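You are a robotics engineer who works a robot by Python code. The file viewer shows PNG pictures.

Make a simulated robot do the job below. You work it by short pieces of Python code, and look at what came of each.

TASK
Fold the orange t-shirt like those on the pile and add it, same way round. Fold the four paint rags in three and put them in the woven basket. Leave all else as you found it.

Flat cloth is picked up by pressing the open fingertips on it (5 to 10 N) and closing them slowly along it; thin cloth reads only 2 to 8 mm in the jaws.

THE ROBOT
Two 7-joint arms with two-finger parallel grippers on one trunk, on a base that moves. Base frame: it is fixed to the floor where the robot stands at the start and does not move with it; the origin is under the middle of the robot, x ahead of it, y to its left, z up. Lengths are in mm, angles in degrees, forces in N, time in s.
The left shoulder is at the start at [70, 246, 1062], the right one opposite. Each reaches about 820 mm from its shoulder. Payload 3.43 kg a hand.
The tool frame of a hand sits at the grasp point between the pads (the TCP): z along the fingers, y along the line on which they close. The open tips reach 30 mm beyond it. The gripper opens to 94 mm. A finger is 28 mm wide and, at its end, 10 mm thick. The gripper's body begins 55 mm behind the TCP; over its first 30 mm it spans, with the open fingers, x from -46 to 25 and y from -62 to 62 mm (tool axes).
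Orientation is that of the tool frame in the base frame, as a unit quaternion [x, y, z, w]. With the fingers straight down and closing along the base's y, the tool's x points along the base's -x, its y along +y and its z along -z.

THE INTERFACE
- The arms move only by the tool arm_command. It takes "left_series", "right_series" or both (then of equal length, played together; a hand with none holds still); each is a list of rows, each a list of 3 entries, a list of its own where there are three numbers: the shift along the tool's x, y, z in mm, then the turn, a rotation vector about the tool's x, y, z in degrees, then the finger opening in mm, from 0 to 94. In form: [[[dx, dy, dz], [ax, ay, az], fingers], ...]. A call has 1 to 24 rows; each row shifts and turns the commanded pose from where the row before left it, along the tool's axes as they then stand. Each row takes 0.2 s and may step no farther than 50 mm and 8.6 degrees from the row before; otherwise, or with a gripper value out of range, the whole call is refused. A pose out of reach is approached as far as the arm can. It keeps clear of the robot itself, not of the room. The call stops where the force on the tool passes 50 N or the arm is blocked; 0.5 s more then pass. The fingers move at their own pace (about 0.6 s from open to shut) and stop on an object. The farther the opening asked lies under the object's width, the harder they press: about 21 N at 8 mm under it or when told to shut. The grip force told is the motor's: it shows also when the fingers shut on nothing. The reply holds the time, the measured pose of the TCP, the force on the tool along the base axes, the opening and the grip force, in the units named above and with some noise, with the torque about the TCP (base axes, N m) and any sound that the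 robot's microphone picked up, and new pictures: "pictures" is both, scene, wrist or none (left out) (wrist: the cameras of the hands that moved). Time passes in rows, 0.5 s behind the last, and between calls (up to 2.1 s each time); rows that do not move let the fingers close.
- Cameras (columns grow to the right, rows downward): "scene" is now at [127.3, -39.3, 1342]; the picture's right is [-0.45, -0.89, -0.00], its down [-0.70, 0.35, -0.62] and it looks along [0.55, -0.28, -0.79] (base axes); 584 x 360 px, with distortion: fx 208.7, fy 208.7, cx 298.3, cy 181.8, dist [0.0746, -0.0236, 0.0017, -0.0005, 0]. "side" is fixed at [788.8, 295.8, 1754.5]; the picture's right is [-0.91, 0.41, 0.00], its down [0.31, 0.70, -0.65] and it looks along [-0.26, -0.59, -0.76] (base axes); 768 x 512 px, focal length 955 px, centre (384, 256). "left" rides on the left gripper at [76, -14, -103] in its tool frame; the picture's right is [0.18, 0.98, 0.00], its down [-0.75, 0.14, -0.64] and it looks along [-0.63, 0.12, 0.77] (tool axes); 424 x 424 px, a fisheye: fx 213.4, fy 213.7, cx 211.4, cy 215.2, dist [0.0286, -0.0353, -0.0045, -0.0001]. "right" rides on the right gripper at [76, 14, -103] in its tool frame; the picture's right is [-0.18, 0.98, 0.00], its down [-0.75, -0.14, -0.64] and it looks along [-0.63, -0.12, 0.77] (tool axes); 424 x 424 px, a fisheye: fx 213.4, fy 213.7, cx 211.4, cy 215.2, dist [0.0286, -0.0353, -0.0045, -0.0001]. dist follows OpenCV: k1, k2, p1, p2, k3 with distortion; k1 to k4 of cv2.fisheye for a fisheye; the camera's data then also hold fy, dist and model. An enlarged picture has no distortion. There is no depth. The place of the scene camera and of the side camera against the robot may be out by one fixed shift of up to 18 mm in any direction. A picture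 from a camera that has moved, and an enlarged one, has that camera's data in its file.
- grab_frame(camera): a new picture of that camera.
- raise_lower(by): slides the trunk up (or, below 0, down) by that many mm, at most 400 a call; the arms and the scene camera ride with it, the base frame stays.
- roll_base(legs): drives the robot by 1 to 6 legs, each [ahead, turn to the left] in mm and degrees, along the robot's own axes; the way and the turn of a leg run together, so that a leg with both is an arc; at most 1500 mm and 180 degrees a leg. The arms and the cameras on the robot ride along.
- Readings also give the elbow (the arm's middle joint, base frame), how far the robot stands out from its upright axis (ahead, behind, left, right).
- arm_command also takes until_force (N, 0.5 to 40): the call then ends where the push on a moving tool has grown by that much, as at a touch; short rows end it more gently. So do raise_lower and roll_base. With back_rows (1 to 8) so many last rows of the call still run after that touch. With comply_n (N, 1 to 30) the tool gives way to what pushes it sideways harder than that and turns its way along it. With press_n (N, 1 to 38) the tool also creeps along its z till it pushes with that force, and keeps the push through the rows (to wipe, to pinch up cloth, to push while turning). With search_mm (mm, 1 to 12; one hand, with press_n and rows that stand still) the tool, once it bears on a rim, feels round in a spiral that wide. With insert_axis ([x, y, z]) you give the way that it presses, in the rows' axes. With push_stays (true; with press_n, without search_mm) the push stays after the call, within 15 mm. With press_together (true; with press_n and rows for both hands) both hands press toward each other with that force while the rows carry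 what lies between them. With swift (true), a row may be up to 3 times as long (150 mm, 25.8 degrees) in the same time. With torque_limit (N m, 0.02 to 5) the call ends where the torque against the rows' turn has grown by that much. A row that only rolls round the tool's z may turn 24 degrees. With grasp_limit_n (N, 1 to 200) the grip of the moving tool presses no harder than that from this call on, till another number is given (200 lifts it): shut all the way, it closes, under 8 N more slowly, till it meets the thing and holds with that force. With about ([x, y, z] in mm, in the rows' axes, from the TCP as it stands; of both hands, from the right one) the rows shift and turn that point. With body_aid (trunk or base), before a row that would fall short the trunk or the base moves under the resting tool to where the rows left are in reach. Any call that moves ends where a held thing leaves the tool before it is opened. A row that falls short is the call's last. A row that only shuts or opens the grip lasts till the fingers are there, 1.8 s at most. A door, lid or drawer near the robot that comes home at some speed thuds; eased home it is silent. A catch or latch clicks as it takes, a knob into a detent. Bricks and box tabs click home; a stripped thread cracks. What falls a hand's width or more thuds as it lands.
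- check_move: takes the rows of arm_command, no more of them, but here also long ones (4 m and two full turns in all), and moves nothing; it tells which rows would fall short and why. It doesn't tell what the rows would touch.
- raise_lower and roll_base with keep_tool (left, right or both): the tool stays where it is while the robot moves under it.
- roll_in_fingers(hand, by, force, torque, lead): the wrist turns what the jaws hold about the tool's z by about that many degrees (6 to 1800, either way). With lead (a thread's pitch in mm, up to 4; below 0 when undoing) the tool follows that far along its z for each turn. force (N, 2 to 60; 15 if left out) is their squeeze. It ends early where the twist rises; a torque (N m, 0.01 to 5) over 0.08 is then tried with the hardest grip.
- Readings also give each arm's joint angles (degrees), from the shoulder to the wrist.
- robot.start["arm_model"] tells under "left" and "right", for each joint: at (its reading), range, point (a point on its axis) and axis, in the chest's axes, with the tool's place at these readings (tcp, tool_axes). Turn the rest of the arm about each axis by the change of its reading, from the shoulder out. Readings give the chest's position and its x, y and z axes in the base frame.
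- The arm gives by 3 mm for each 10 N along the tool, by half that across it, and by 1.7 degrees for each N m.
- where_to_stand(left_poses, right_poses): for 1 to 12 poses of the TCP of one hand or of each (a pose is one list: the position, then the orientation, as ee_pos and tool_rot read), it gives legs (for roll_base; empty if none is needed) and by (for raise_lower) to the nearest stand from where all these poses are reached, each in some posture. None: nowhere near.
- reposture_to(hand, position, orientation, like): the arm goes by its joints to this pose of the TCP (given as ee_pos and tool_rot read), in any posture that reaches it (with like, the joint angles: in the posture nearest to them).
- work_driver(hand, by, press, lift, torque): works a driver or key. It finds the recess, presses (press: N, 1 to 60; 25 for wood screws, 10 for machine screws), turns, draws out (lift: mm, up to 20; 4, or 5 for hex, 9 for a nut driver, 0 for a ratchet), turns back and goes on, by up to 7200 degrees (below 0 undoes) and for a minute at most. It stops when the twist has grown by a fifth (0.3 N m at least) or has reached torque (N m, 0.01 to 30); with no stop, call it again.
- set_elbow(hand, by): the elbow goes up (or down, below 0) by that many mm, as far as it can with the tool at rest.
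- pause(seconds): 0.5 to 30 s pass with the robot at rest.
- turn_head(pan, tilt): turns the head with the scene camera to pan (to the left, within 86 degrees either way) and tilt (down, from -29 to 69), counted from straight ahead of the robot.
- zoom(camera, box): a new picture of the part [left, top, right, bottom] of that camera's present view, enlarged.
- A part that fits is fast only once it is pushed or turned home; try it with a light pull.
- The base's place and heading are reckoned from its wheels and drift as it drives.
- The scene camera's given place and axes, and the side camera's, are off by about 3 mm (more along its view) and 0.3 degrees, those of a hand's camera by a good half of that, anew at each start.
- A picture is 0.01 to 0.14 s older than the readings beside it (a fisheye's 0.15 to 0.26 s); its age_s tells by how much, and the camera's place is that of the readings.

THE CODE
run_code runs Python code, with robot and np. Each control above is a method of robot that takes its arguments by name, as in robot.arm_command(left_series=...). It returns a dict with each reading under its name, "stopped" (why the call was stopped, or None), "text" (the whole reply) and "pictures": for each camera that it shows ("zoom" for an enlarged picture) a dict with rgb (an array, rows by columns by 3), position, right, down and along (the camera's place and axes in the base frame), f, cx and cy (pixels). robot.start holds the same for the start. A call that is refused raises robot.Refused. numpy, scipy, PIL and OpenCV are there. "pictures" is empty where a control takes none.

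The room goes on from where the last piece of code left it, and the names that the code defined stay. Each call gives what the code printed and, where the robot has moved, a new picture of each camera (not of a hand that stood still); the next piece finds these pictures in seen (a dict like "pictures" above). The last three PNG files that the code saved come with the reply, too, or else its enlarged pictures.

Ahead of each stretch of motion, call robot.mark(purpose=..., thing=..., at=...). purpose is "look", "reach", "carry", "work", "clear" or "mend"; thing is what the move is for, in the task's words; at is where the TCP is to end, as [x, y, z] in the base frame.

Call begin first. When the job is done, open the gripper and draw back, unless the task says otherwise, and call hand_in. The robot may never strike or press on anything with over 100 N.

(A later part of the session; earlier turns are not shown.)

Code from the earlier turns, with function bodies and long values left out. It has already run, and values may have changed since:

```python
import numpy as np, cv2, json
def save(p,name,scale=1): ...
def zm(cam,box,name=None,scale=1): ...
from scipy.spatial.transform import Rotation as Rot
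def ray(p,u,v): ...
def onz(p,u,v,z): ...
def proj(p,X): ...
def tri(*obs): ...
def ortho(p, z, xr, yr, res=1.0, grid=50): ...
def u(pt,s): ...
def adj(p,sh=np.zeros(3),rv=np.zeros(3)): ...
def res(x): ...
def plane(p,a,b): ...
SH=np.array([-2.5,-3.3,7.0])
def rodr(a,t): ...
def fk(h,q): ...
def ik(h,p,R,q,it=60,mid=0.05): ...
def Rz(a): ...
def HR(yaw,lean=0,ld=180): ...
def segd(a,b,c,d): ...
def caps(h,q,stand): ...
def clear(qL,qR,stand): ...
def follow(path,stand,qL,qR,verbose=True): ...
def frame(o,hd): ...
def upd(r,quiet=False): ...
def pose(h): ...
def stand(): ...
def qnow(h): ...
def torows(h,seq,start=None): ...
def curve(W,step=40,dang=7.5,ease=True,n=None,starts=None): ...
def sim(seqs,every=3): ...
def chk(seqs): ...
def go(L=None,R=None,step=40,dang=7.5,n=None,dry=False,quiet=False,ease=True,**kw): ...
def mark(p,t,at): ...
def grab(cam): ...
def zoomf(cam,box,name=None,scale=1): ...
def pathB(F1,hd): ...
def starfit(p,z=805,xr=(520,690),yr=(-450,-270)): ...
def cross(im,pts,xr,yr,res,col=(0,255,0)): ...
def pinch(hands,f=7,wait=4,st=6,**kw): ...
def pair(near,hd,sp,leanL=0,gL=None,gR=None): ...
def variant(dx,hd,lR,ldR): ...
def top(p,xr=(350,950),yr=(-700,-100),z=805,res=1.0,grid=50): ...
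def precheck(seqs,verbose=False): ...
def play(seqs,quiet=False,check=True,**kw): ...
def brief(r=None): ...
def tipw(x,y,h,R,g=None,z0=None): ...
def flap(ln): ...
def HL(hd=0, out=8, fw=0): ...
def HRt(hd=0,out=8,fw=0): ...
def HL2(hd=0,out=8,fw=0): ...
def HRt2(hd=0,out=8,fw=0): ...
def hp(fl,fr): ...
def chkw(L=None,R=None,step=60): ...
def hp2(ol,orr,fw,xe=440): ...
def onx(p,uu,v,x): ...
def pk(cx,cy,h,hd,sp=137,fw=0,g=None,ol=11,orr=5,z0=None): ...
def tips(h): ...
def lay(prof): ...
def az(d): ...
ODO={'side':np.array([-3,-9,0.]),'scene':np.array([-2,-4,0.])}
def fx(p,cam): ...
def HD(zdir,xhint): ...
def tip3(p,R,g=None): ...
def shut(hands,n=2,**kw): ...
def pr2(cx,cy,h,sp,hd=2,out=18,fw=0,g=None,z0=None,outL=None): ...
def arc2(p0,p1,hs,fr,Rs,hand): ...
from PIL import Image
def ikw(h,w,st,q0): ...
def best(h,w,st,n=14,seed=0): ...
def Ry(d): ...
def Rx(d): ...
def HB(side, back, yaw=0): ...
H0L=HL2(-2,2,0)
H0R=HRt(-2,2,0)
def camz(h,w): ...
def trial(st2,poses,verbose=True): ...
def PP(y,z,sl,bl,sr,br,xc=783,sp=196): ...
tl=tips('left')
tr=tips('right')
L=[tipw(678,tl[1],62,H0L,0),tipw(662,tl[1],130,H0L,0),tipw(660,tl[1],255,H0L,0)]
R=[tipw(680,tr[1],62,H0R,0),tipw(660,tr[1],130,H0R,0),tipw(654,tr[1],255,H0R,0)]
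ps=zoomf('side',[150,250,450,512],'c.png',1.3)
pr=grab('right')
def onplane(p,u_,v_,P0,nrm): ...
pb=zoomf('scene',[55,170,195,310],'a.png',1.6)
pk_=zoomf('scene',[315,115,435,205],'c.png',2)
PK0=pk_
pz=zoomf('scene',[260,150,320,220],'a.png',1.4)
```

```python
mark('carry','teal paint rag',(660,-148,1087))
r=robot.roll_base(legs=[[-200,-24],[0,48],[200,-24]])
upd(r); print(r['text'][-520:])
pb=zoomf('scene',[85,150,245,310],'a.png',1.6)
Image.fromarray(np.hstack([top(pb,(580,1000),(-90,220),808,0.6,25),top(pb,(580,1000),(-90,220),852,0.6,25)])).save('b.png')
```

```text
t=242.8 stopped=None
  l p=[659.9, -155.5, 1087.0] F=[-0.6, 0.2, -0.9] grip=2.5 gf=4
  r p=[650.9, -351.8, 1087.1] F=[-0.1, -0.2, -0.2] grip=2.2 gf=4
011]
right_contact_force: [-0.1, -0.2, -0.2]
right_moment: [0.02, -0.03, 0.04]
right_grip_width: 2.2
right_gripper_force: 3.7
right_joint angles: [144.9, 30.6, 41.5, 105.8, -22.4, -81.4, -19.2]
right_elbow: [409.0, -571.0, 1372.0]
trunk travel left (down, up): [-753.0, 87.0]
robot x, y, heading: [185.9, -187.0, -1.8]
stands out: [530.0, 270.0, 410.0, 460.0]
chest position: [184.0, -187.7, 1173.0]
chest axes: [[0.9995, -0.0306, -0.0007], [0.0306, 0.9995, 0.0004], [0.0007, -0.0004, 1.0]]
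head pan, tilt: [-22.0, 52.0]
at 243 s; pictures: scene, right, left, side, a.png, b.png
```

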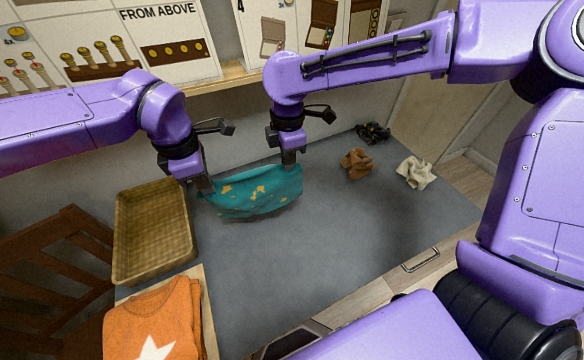

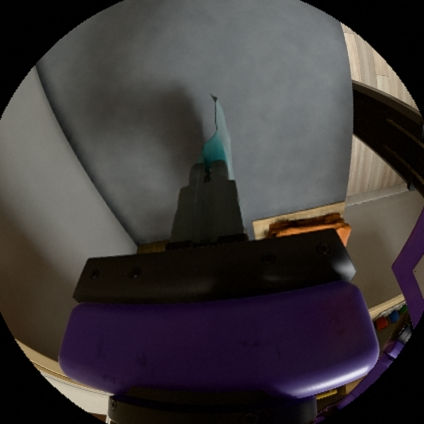

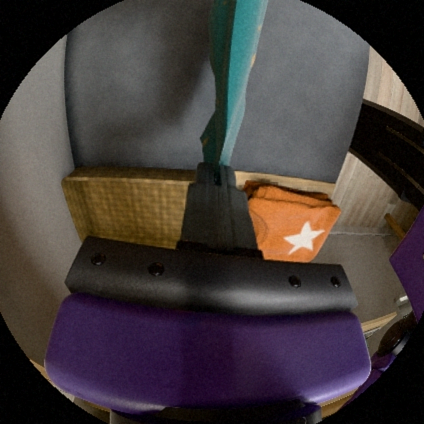

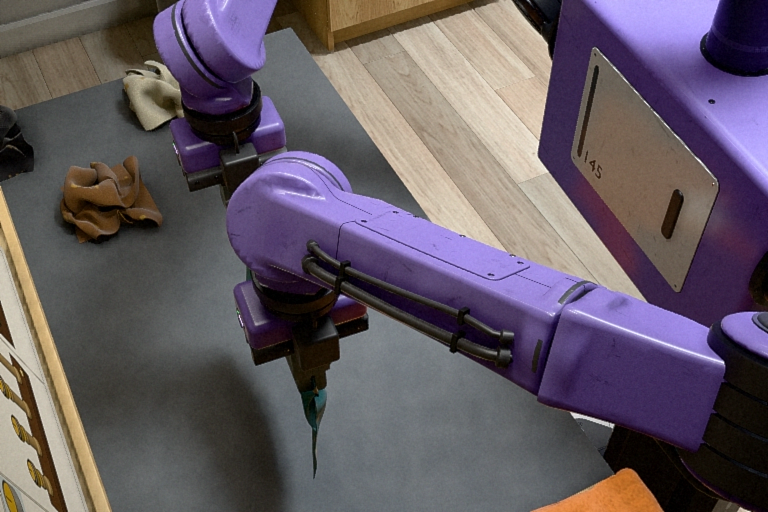

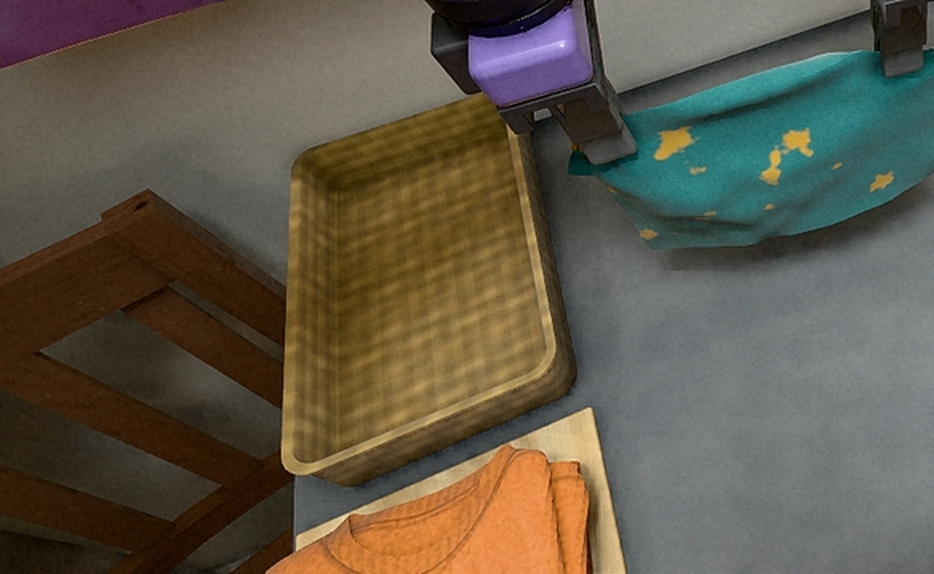

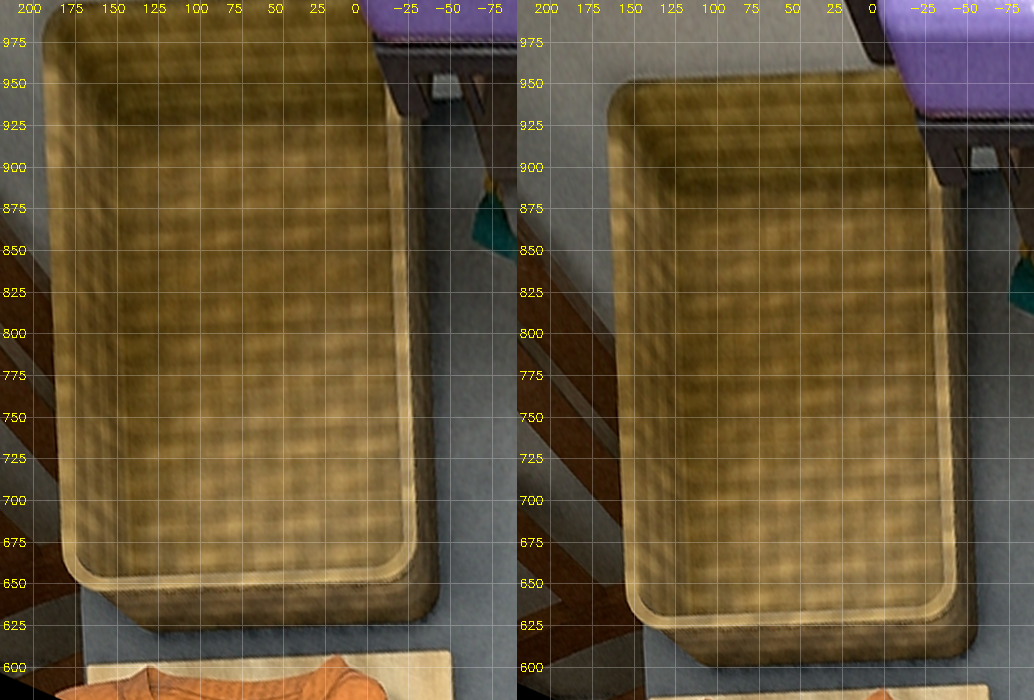

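```python
pl=zoomf('left',[50,150,260,280],'c.png',1.6)
ims=[]
for z in (852,865,878):
    ims.append(np.vstack([top(pb,(600,760),(-70,120),z,0.5,25),top(pl,(600,760),(-70,120),z,0.5,25),top(pl,(800,960),(-70,120),z,0.5,25)]))
Image.fromarray(np.hstack(ims)).save('b.png'); print(pl['position'],pb['position'])
```

```text
[ 669.  -228.1 1191.9] [ 308.5 -231.3 1459.8]
at 244 s; pictures: c.png, b.png
```

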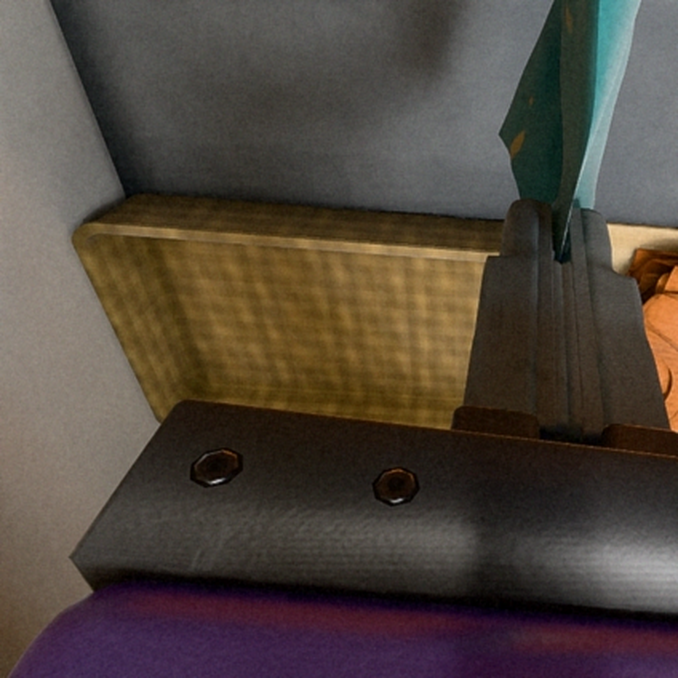

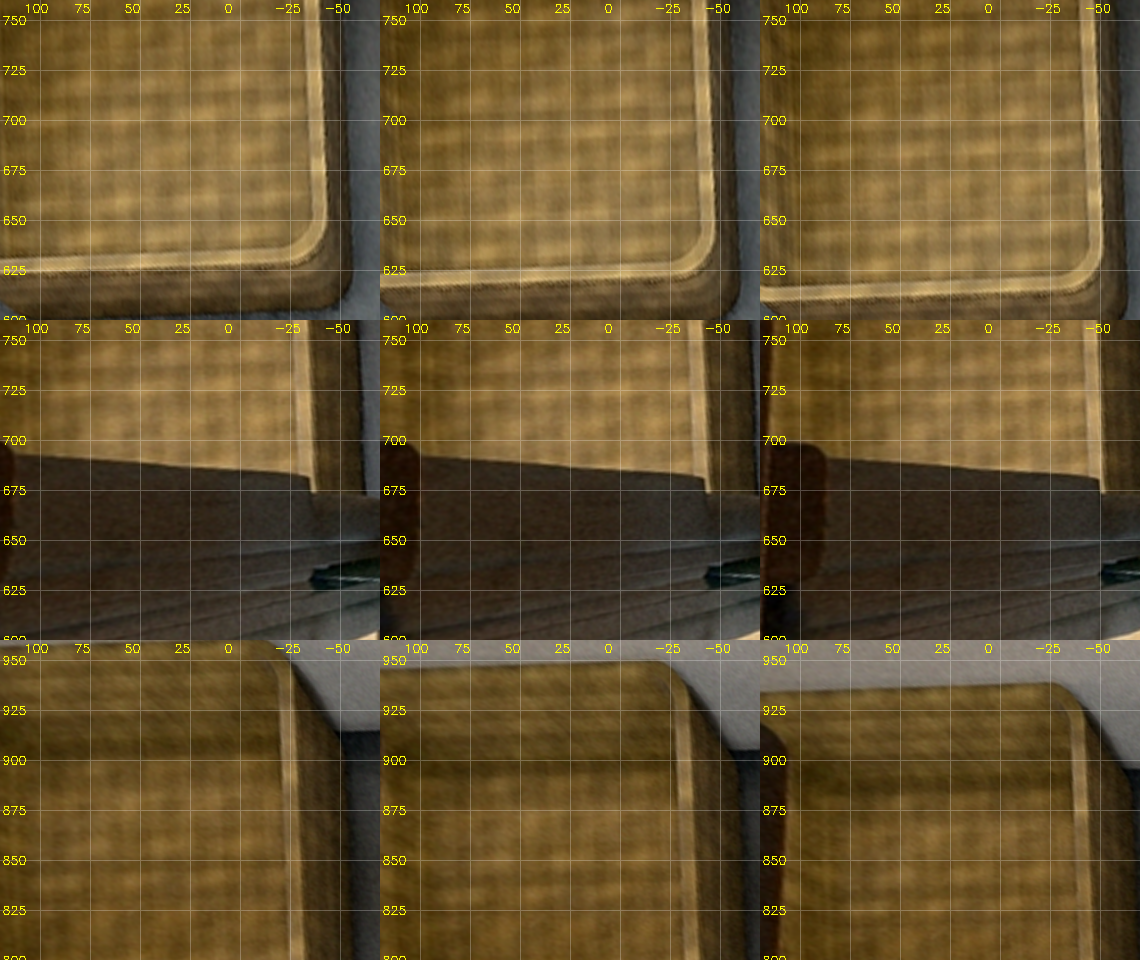

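```python
print(SH,ODO)
plf=grab('left'); prf=grab('right')
pk_=zoomf('scene',[325,110,450,205],None,1); ps=zoomf('side',[0,40,260,260],None,1)
A_=np.hstack([top(pb,(560,980),(-100,0),802,0.6,25),top(plf,(560,980),(-100,0),802,0.6,25),top(prf,(560,980),(-100,0),802,0.6,25)])
Image.fromarray(A_).resize((A_.shape[1]*3//2,A_.shape[0]*3//2)).save('a.png')
Image.fromarray(np.hstack([top(pk_,(540,980),(-980,-580),803,0.7,50),top(ps,(540,980),(-980,-580),803,0.7,50)])).save('b.png')
Image.fromarray(np.hstack([top(PK0,(540,980),(-980,-580),803,0.7,50),top(prf,(540,980),(-980,-580),803,0.7,50)])).save('c.png')
```

```text
[-2.5 -3.3  7. ] {'side': array([-3., -9.,  0.]), 'scene': array([-2., -4.,  0.])}
at 244 s; pictures: a.png, b.png, c.png
```

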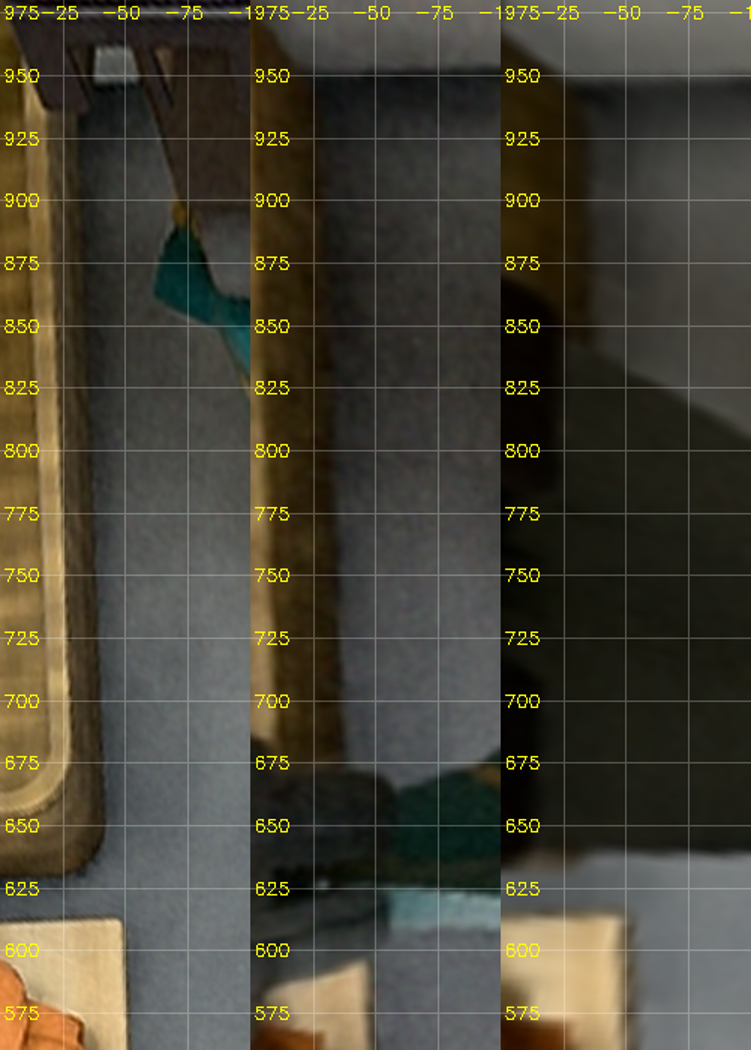

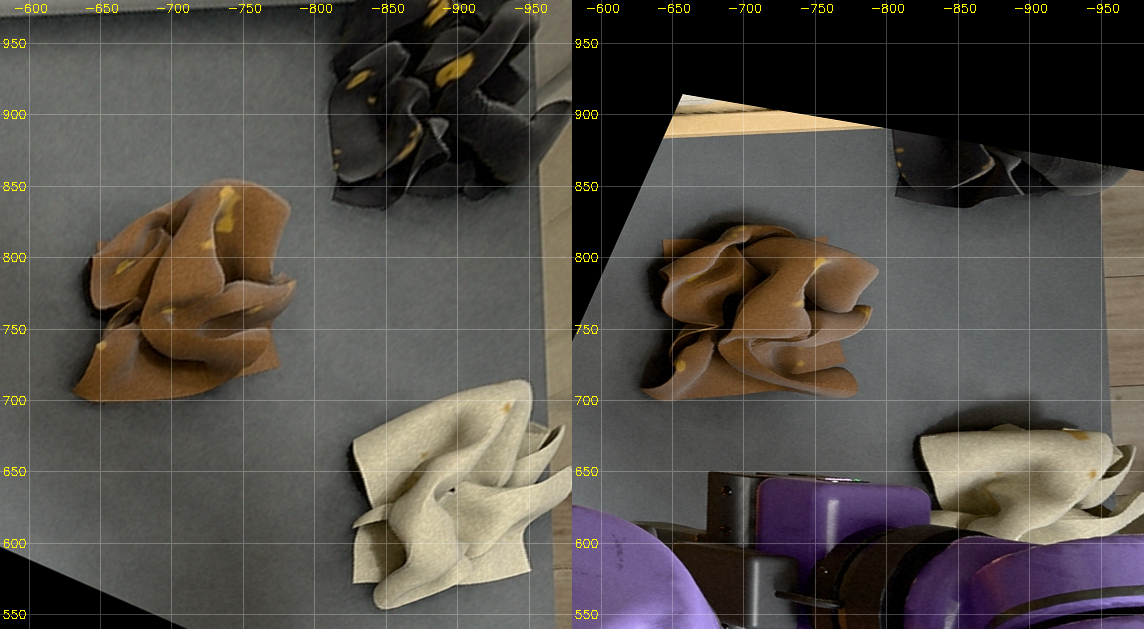

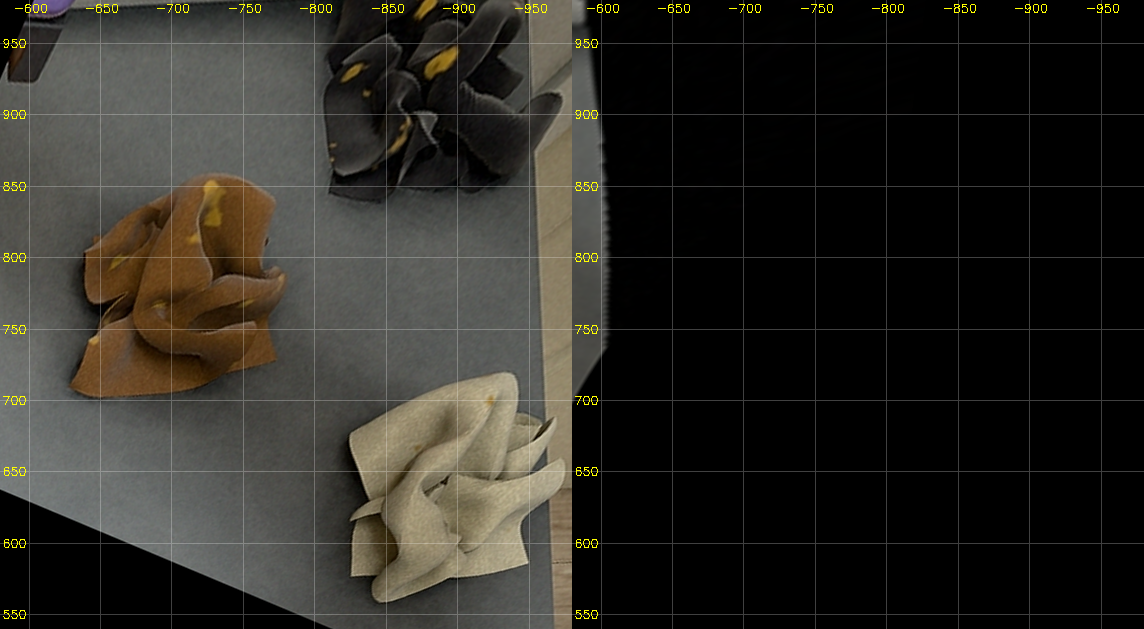

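```python
ODO['side']=np.array([-5.,-12.,0.]); ODO['scene']=np.array([-1.,-3.,0.])
def HBz(a,side,back): return Rz(a)@HB(side,back)
def PW(pl_,pr_,sl,bl,sr,br,g=0,a=None):
    pl_=np.array(pl_,float); pr_=np.array(pr_,float); d=pl_-pr_
    if a is None: a=np.degrees(np.arctan2(d[1],d[0]))
    return tip3(pl_,HBz(a,sl,bl),g),tip3(pr_,HBz(a,sr,br),g)
def PM(mid,a,th,sl,bl,sr,br,sp=196,g=0):
    d=sp/2*np.array([np.cos(np.radians(th))*np.cos(np.radians(a)),np.cos(np.radians(th))*np.sin(np.radians(a)),np.sin(np.radians(th))])
    return PW(np.array(mid)+d,np.array(mid)-d,sl,bl,sr,br,g)
print((Rot.from_matrix(HBz(87,0,0)).inv()*Rot.from_matrix(pose('left')[1])).as_rotvec(degrees=True).round(1))
WP=[PM((685,-215,1040),58,10,0,10,5,10),
    PM((740,-130,1020),25,22,0,26,15,22),
    PM((778,-30,1005),-5,26,0,34,28,22),
    PM((788,60,995),-14,25,0,34,40,20),
    PW((880,58,966),(703,122,900),0,30,46,18,a=-12)]
WQ=[PW((882,95,925),(698,105,866),0,24,42,16,a=-3),
    PW((876,125,885),(692,85,840),0,18,36,14,a=6),
    PW((876,118,868),(687,74,828),8,16,32,12,a=6),
    PW((880,97,845),(685,71,825),18,14,32,12,a=4),
    PW((880,79,826),(684,69,824),24,12,32,12,a=2)]
al=WP+WQ
print(trial(stand(),al))
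s=go(L=[w[0] for w in WP],R=[w[1] for w in WP],dry=True)
chkw(L=[w[0] for w in al],R=[w[1] for w in al])
```

```text
[-0.1  1.9  0.2]
[(48, 42, 149), (42, 8, 108), (22, 3, 69), (24, -3, 56), (28, 14, 49), (36, 18, 45), (45, 41, 46), (42, 51, 42), (43, 72, 37), (29, 91, 36)]
rows 20 model: err 0 0 {'arms': 22, 'shelf': -3, 'wall': 49, 'table': 190, 'body': 122} [ 114   42   52   82   83   52 -166] [  83  -19   74   60 -113  -39  130]
check: every row is in reach
every row is in reach
at 244 s; pictures: scene, side
```

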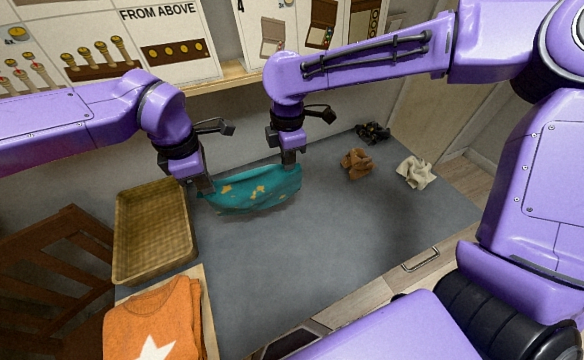

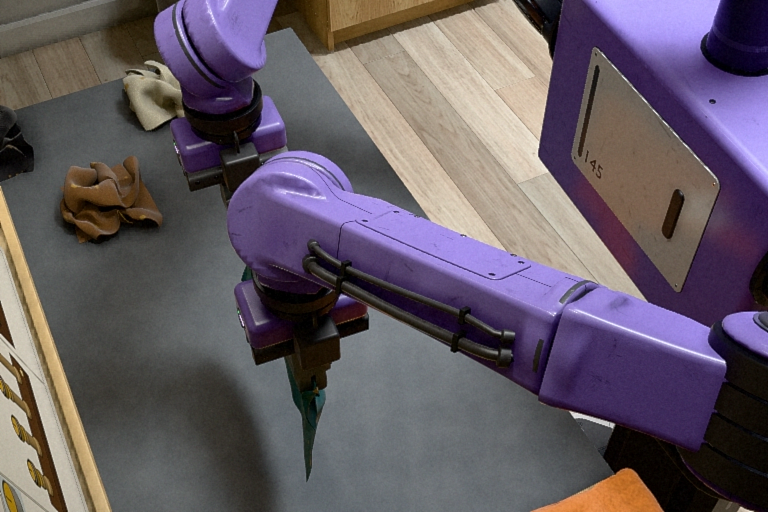

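```python
st=stand()
def ev(wl,wr,qL,qR):
    a_,ea=ikw('left',wl,st,qL); b_,eb=ikw('right',wr,st,qR)
    if ea>2 or eb>2: return None
    return clear(a_,b_,st),a_,b_
qL0=np.radians([114,42,52,82,83,52,-150.]); qR0=np.radians([83,-10,74,60,-100,-45,120.])
for pl_,pr_,a_ in (((866,-38,1040),(690,-22,960),0),((870,50,1025),(696,85,945),-3),((880,58,966),(703,122,900),-3)):
    rs=[]
    for sl in (-25,0,20,35):
        for bl in (30,38,46):
            for sr,br in ((35,25),(50,25),(50,35)):
                wl,wr=PW(pl_,pr_,sl,bl,sr,br,a=a_); e=ev(wl,wr,qL0,qR0)
                if e: rs.append((min(e[0]['arms'],e[0]['shelf']),sl,bl,sr,br,e[0]['arms'],e[0]['shelf'],int(np.degrees(e[1][6]))))
    rs.sort(reverse=True); print(pl_); [print('  ',x) for x in rs[:7]]
```

```text
(866, -38, 1040)
   (29, -25, 46, 50, 35, 29, 30, -106)
   (23, 0, 46, 50, 35, 23, 36, -115)
   (19, 35, 38, 50, 35, 31, 19, -140)
   (19, 20, 46, 50, 35, 19, 30, -123)
   (17, 35, 46, 50, 35, 17, 31, -130)
   (17, 20, 38, 50, 35, 34, 17, -135)
   (17, 20, 38, 50, 25, 17, 17, -135)
(870, 50, 1025)
   (30, 35, 38, 50, 35, 33, 30, -139)
   (26, 20, 38, 50, 35, 34, 26, -139)
   (25, -25, 46, 50, 35, 25, 39, -134)
   (22, -25, 38, 50, 35, 43, 22, -153)
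   (22, -25, 38, 50, 25, 30, 22, -153)
   (21, 0, 46, 50, 35, 21, 39, -126)
   (19, 35, 38, 35, 25, 19, 30, -139)
(880, 58, 966)
   (44, 35, 30, 50, 35, 63, 44, -144)
   (43, 35, 38, 50, 35, 43, 72, -132)
   (42, 35, 30, 50, 25, 42, 44, -144)
   (42, 20, 38, 50, 35, 42, 57, -132)
   (38, 0, 38, 50, 35, 38, 47, -136)
   (35, -25, 38, 50, 35, 35, 49, -154)
   (27, 35, 46, 50, 35, 27, 94, -121)
at 244 s; pictures: none, as the robot has not moved
```

```python
WP=[PM((685,-215,1025),58,9,3,14,12,12),
    PM((738,-135,995),26,17,10,32,30,26),
    PW((868,-35,1004),(682,-35,946),16,42,46,34,a=1),
    PW((876,48,998),(696,80,932),18,41,50,33,a=-3),
    PW((880,58,966),(703,122,900),20,34,50,30,a=-4)]
WQ=[PW((882,95,925),(698,105,866),16,27,44,22,a=-1),
    PW((876,125,885),(692,85,840),10,20,36,16,a=4),
    PW((876,118,868),(687,74,828),12,17,32,13,a=5),
    PW((880,97,845),(685,71,825),18,15,32,12,a=4),
    PW((880,79,826),(684,69,824),24,13,32,12,a=2)]
al=WP+WQ
s=go(L=[w[0] for w in al],R=[w[1] for w in al],dry=True,step=30)
s=go(L=[w[0] for w in WP],R=[w[1] for w in WP],dry=True,step=30)
```

```text
rows 29 model: err 0 0 {'arms': 24, 'shelf': 36, 'wall': 38, 'table': 151, 'body': 101} [  96   11   36   48   84   71 -161] [  77  -15   74   56   74   45 -118]
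check: every row is in reach
rows 23 model: err 0 0 {'arms': 24, 'shelf': 39, 'wall': 50, 'table': 167, 'body': 106} [ 124   25   33   87   67   54 -138] [ 84 -19  68  65  26  38 -49]
check: every row is in reach
at 244 s; pictures: scene, side
```

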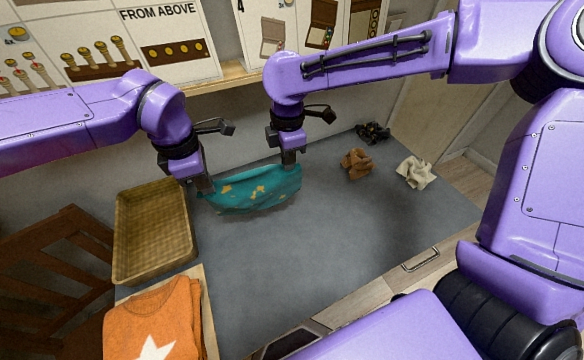

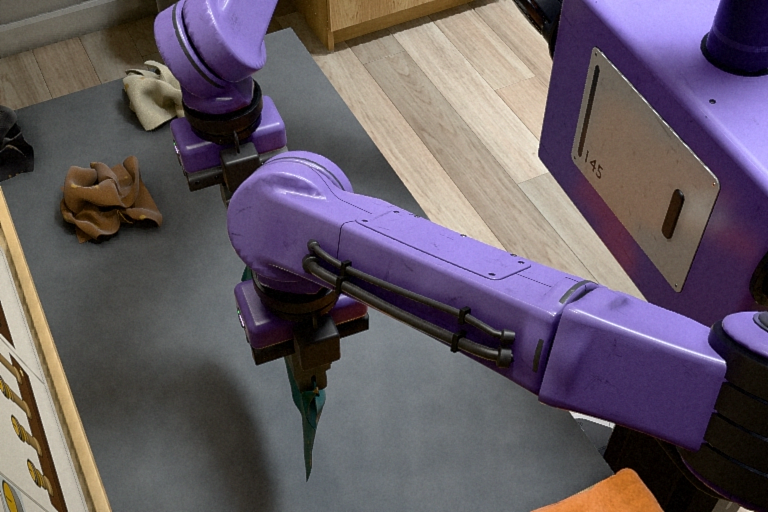

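```python
mark('carry','teal paint rag',WQ[-1][0][0])
go(L=[w[0] for w in WP[:4]],R=[w[1] for w in WP[:4]],step=30)
print(clear(qnow('left'),qnow('right'),stand()),np.degrees(qnow('left')).round(),np.degrees(qnow('right')).round())
pz=zoomf('scene',[85,150,245,310],'a.png',1.6)
pl=grab('left'); pr=grab('right')
Image.fromarray(np.hstack([pl['rgb'],pr['rgb']])).resize((1696,848),Image.LANCZOS).save('b.png')
```

```text
t=250.0 stopped=None
  l p=[855.0, 42.4, 1019.8] F=[-0.1, 1.1, -2.5] grip=2.5 gf=4
  r p=[678.4, 61.9, 949.0] F=[-2.6, -0.6, -0.1] grip=2.2 gf=4
{'arms': 24, 'shelf': 47, 'wall': 56, 'table': 196, 'body': 139} [ 128.   29.   35.   94.   57.   53. -129.] [ 99. -13.  62.  81.  22.  40. -32.]
at 250 s; pictures: scene, right, left, side, a.png, b.png
```

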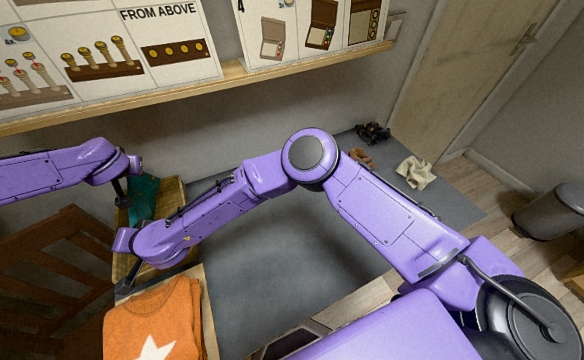

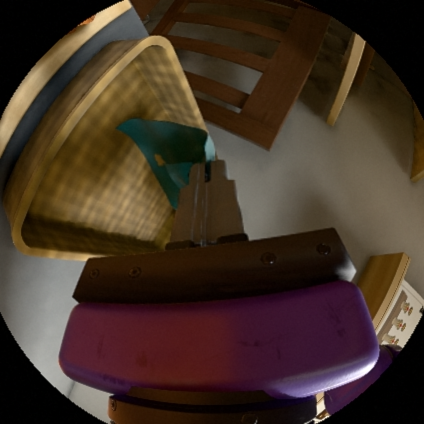

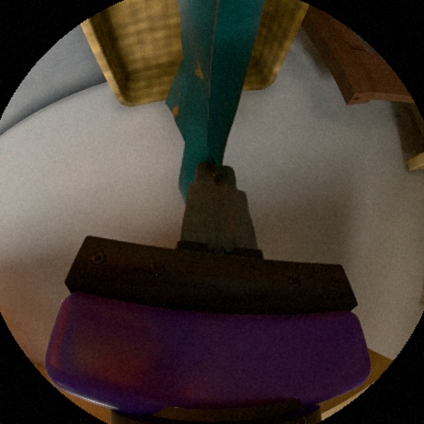

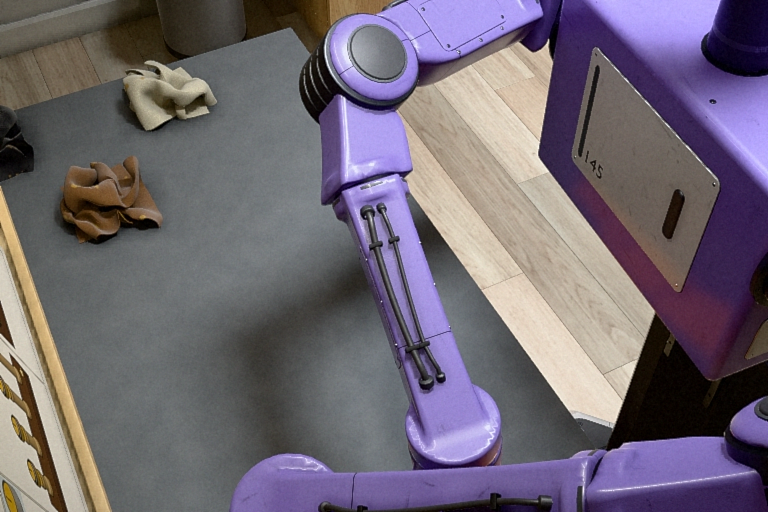

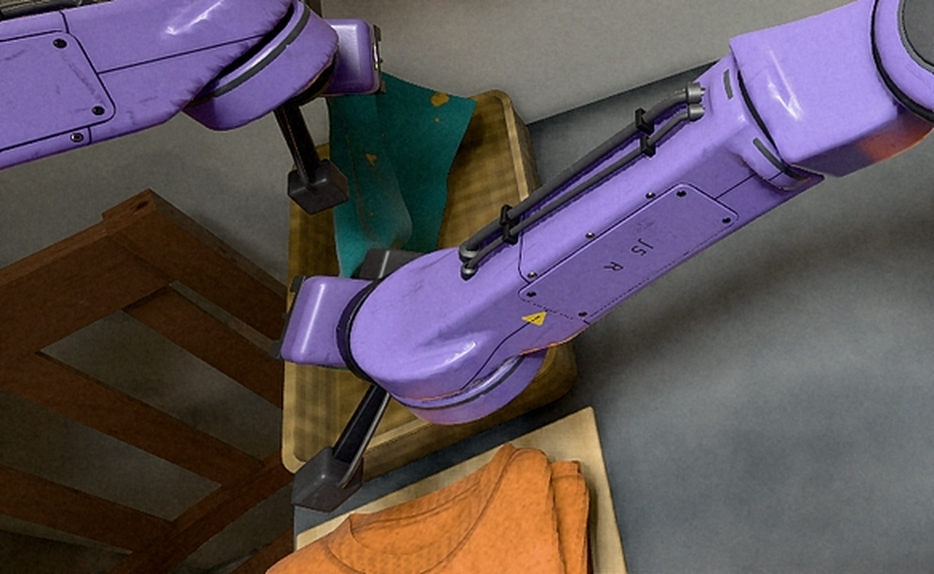

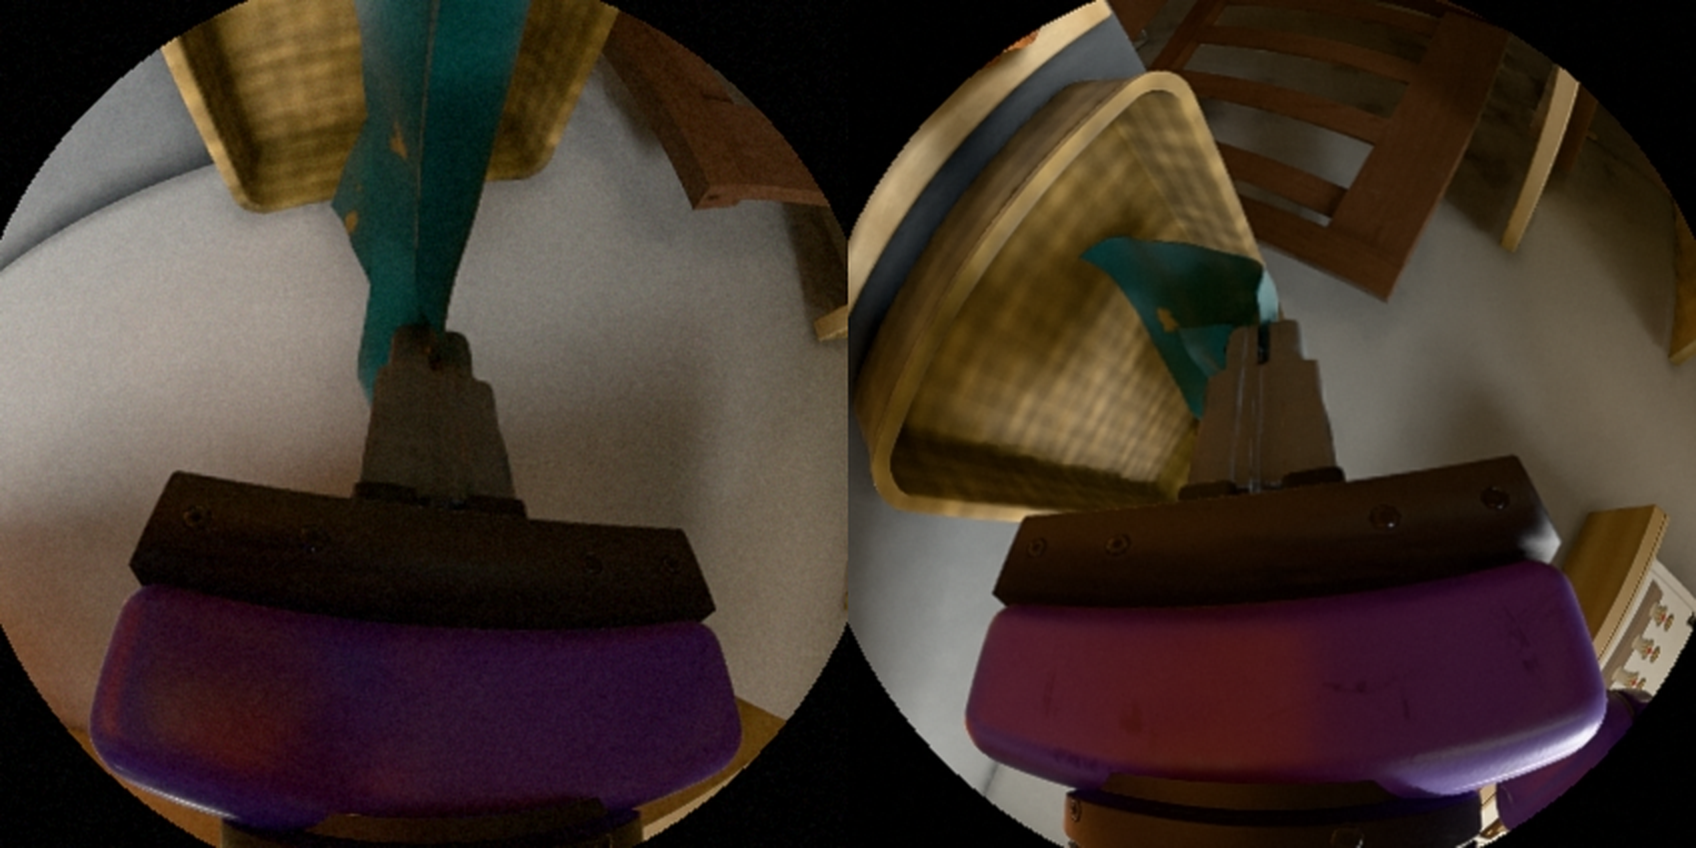

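```python
pz=zoomf('scene',[120,160,180,230],'a.png',1.5)
prz=zoomf('right',[100,100,230,230],'b.png',2)
plz=zoomf('left',[130,0,330,200],'c.png',1.8)
```

```text
at 252 s; pictures: a.png, b.png, c.png
```

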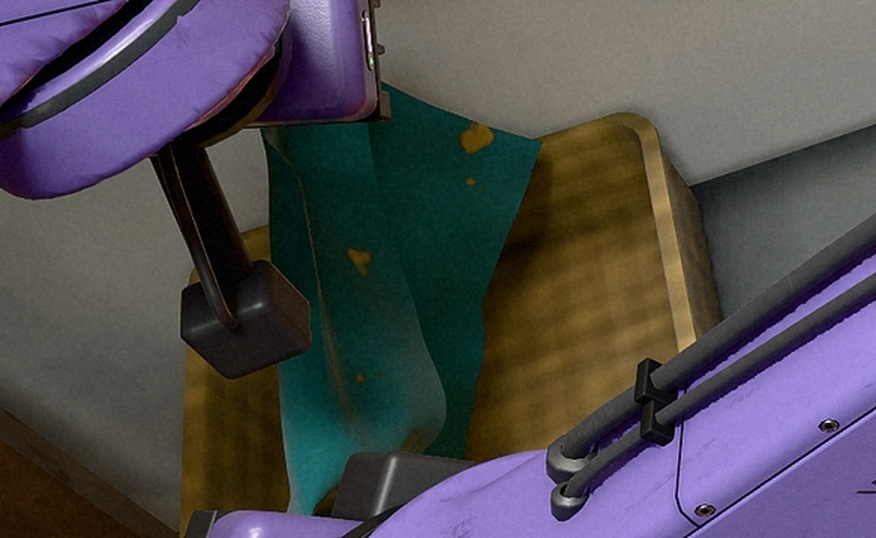

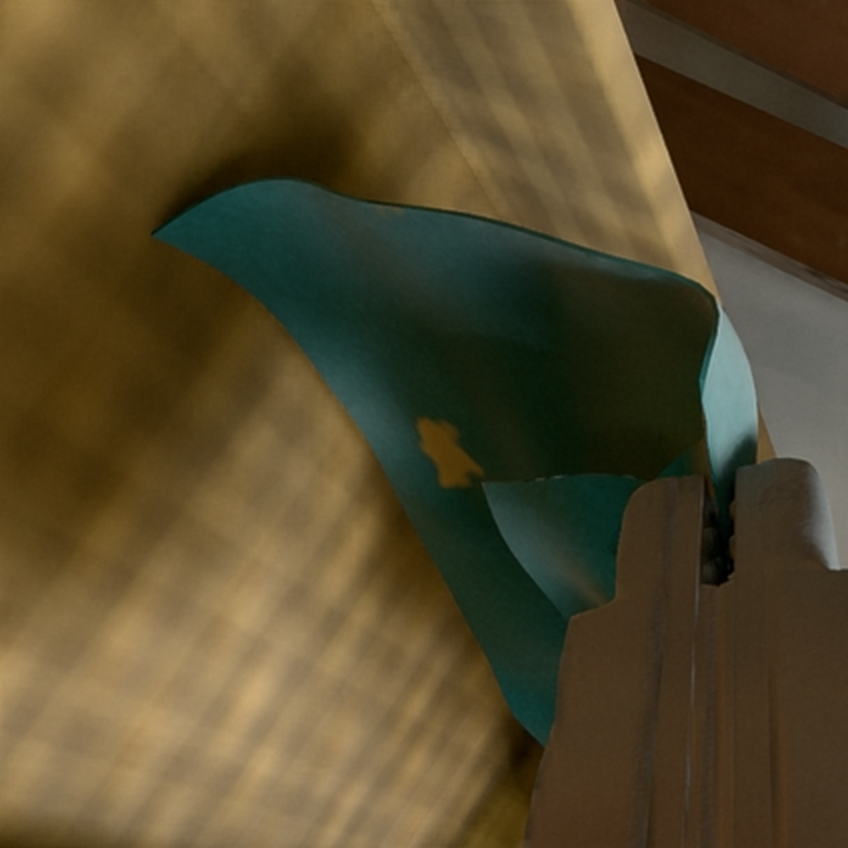

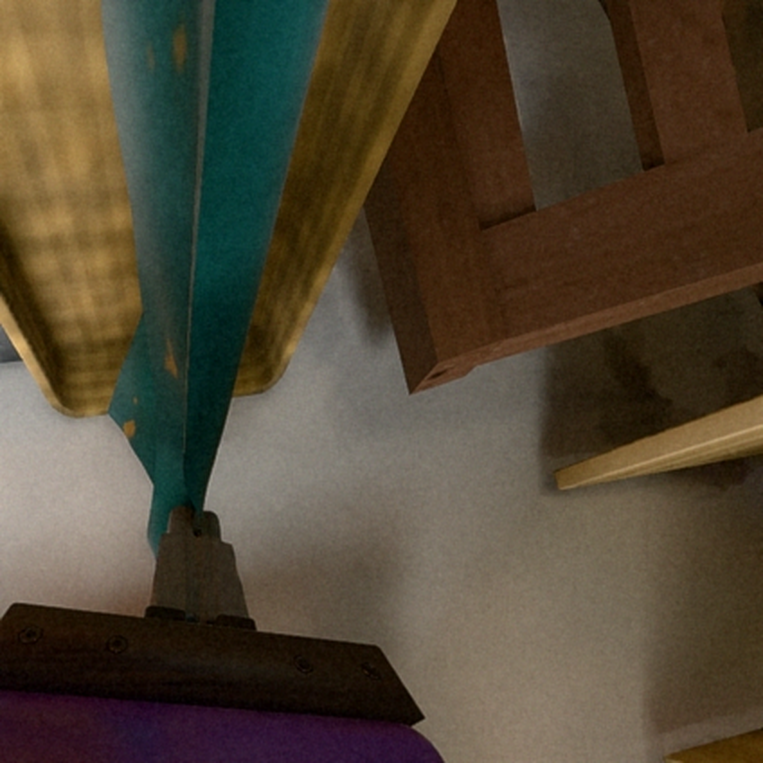

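```python
print('near corner on floor',onz(prz,152/2,234/2,808).round(),onz(prz,152/2,234/2,812).round(), 'bend',onz(prz,290/2,179/2,812).round())
print('far corner',tri((pz,541/1.5,141/1.5),(plz,109/1.8,413/1.8)))
print('spot',tri((pz,477/1.5,136/1.5),(plz,130/1.8,430/1.8)))
print(tips('left'),tips('right'))
print('floor edge left from right cam',onz(prz,380/2,10/2,808).round(),onz(prz,490/2,195/2,808).round())
Image.fromarray(np.hstack([top(pr,(600,980),(-80,200),808,0.5,25),top(pr,(600,980),(-80,200),858,0.5,25)])).save('a.png')
```

```text
near corner on floor [703.  83. 808.] [699.  82. 812.] bend [714. 108. 812.]
far corner (array([933. ,  10.8, 873. ]), [0.4, 0.4])
spot (array([918.3,  25.2, 900.7]), [0.7, 0.7])
[875.04362447  48.33138751 998.28089778] [695.71882883  80.33554323 932.8696276 ]
floor edge left from right cam [711. 143. 808.] [760. 144. 808.]
at 252 s; pictures: a.png
```

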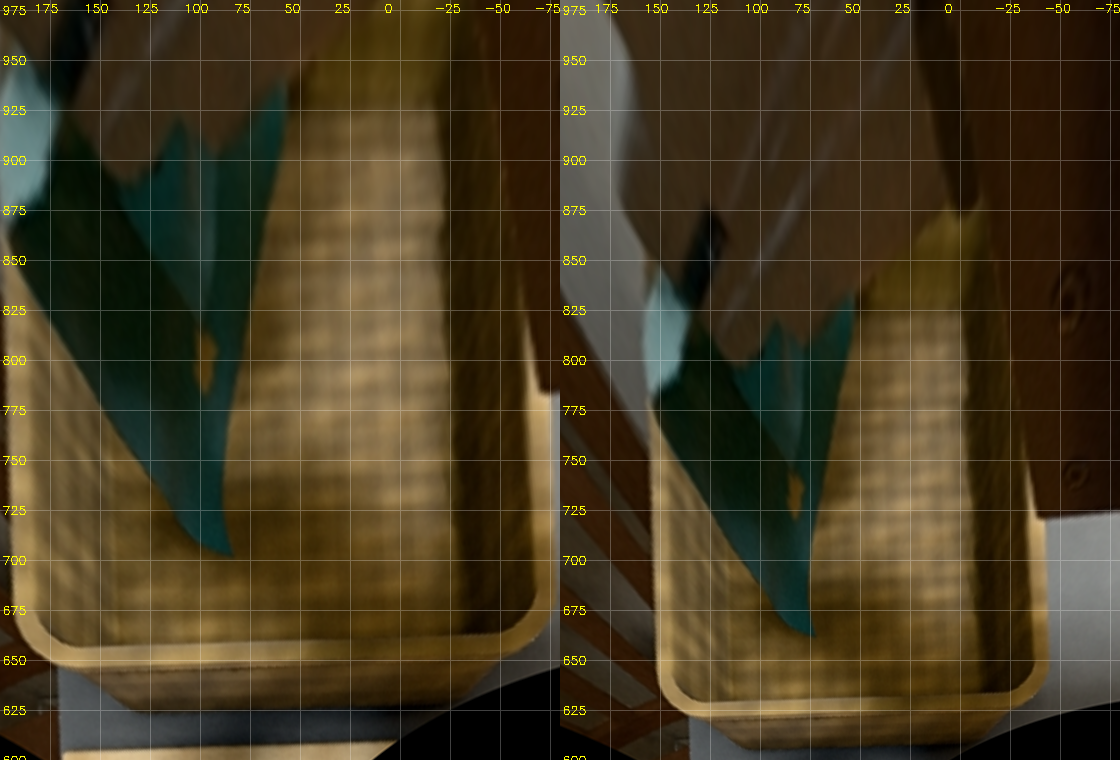

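```python
st=stand(); qL0=qnow('left'); qR0=qnow('right')
for pl_,pr_,a_ in (((877,60,975),(681,52,974),2),):
    rs=[]
    for sl in (-20,0,20,35):
        for bl in (24,29,34,40):
            for sr,br in ((40,25),(50,20),(50,30),(50,38)):
                wl,wr=PW(pl_,pr_,sl,bl,sr,br,a=a_); e=ev(wl,wr,qL0,qR0)
                if e: rs.append((min(e[0]['arms'],e[0]['shelf']),sl,bl,sr,br,e[0]['arms'],e[0]['shelf'],int(np.degrees(e[1][6]))))
    rs.sort(reverse=True); print(pl_); [print('  ',x) for x in rs[:12]]
```

```text
(877, 60, 975)
   (41, 35, 34, 50, 38, 41, 48, -137)
   (39, -20, 40, 50, 38, 39, 56, -130)
   (38, -20, 40, 50, 30, 38, 56, -130)
   (37, 0, 40, 50, 38, 37, 51, -124)
   (36, 20, 34, 50, 38, 50, 36, -135)
   (36, 20, 34, 50, 30, 42, 36, -135)
   (36, -20, 40, 50, 20, 36, 56, -130)
   (36, -20, 40, 40, 25, 36, 56, -130)
   (35, 20, 40, 50, 38, 35, 57, -125)
   (35, 0, 40, 50, 30, 35, 51, -124)
   (35, -20, 34, 50, 38, 55, 35, -147)
   (35, -20, 34, 50, 30, 54, 35, -147)
at 252 s; pictures: none, as the robot has not moved
```

```python
w=PW((877,62,974),(681,52,973),24,34,50,31,a=2)
mark('carry','teal paint rag',WQ[-1][0][0])
go(L=[w[0]],R=[w[1]],step=14)
pz=zoomf('scene',[120,160,180,230],'a.png',1.5)
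pr=grab('right'); prz=zoomf('right',[50,80,230,260],'b.png',2)
plz=zoomf('left',[100,0,300,200],'c.png',1.8)
```

```text
t=254.1 stopped=None
  l p=[860.3, 51.1, 997.1] F=[-1.7, 0.6, -1.1] grip=2.5 gf=4
  r p=[666.4, 32.1, 989.0] F=[-0.2, 0.6, -0.6] grip=2.2 gf=4
at 254 s; pictures: scene, right, left, side, a.png, b.png, c.png
```

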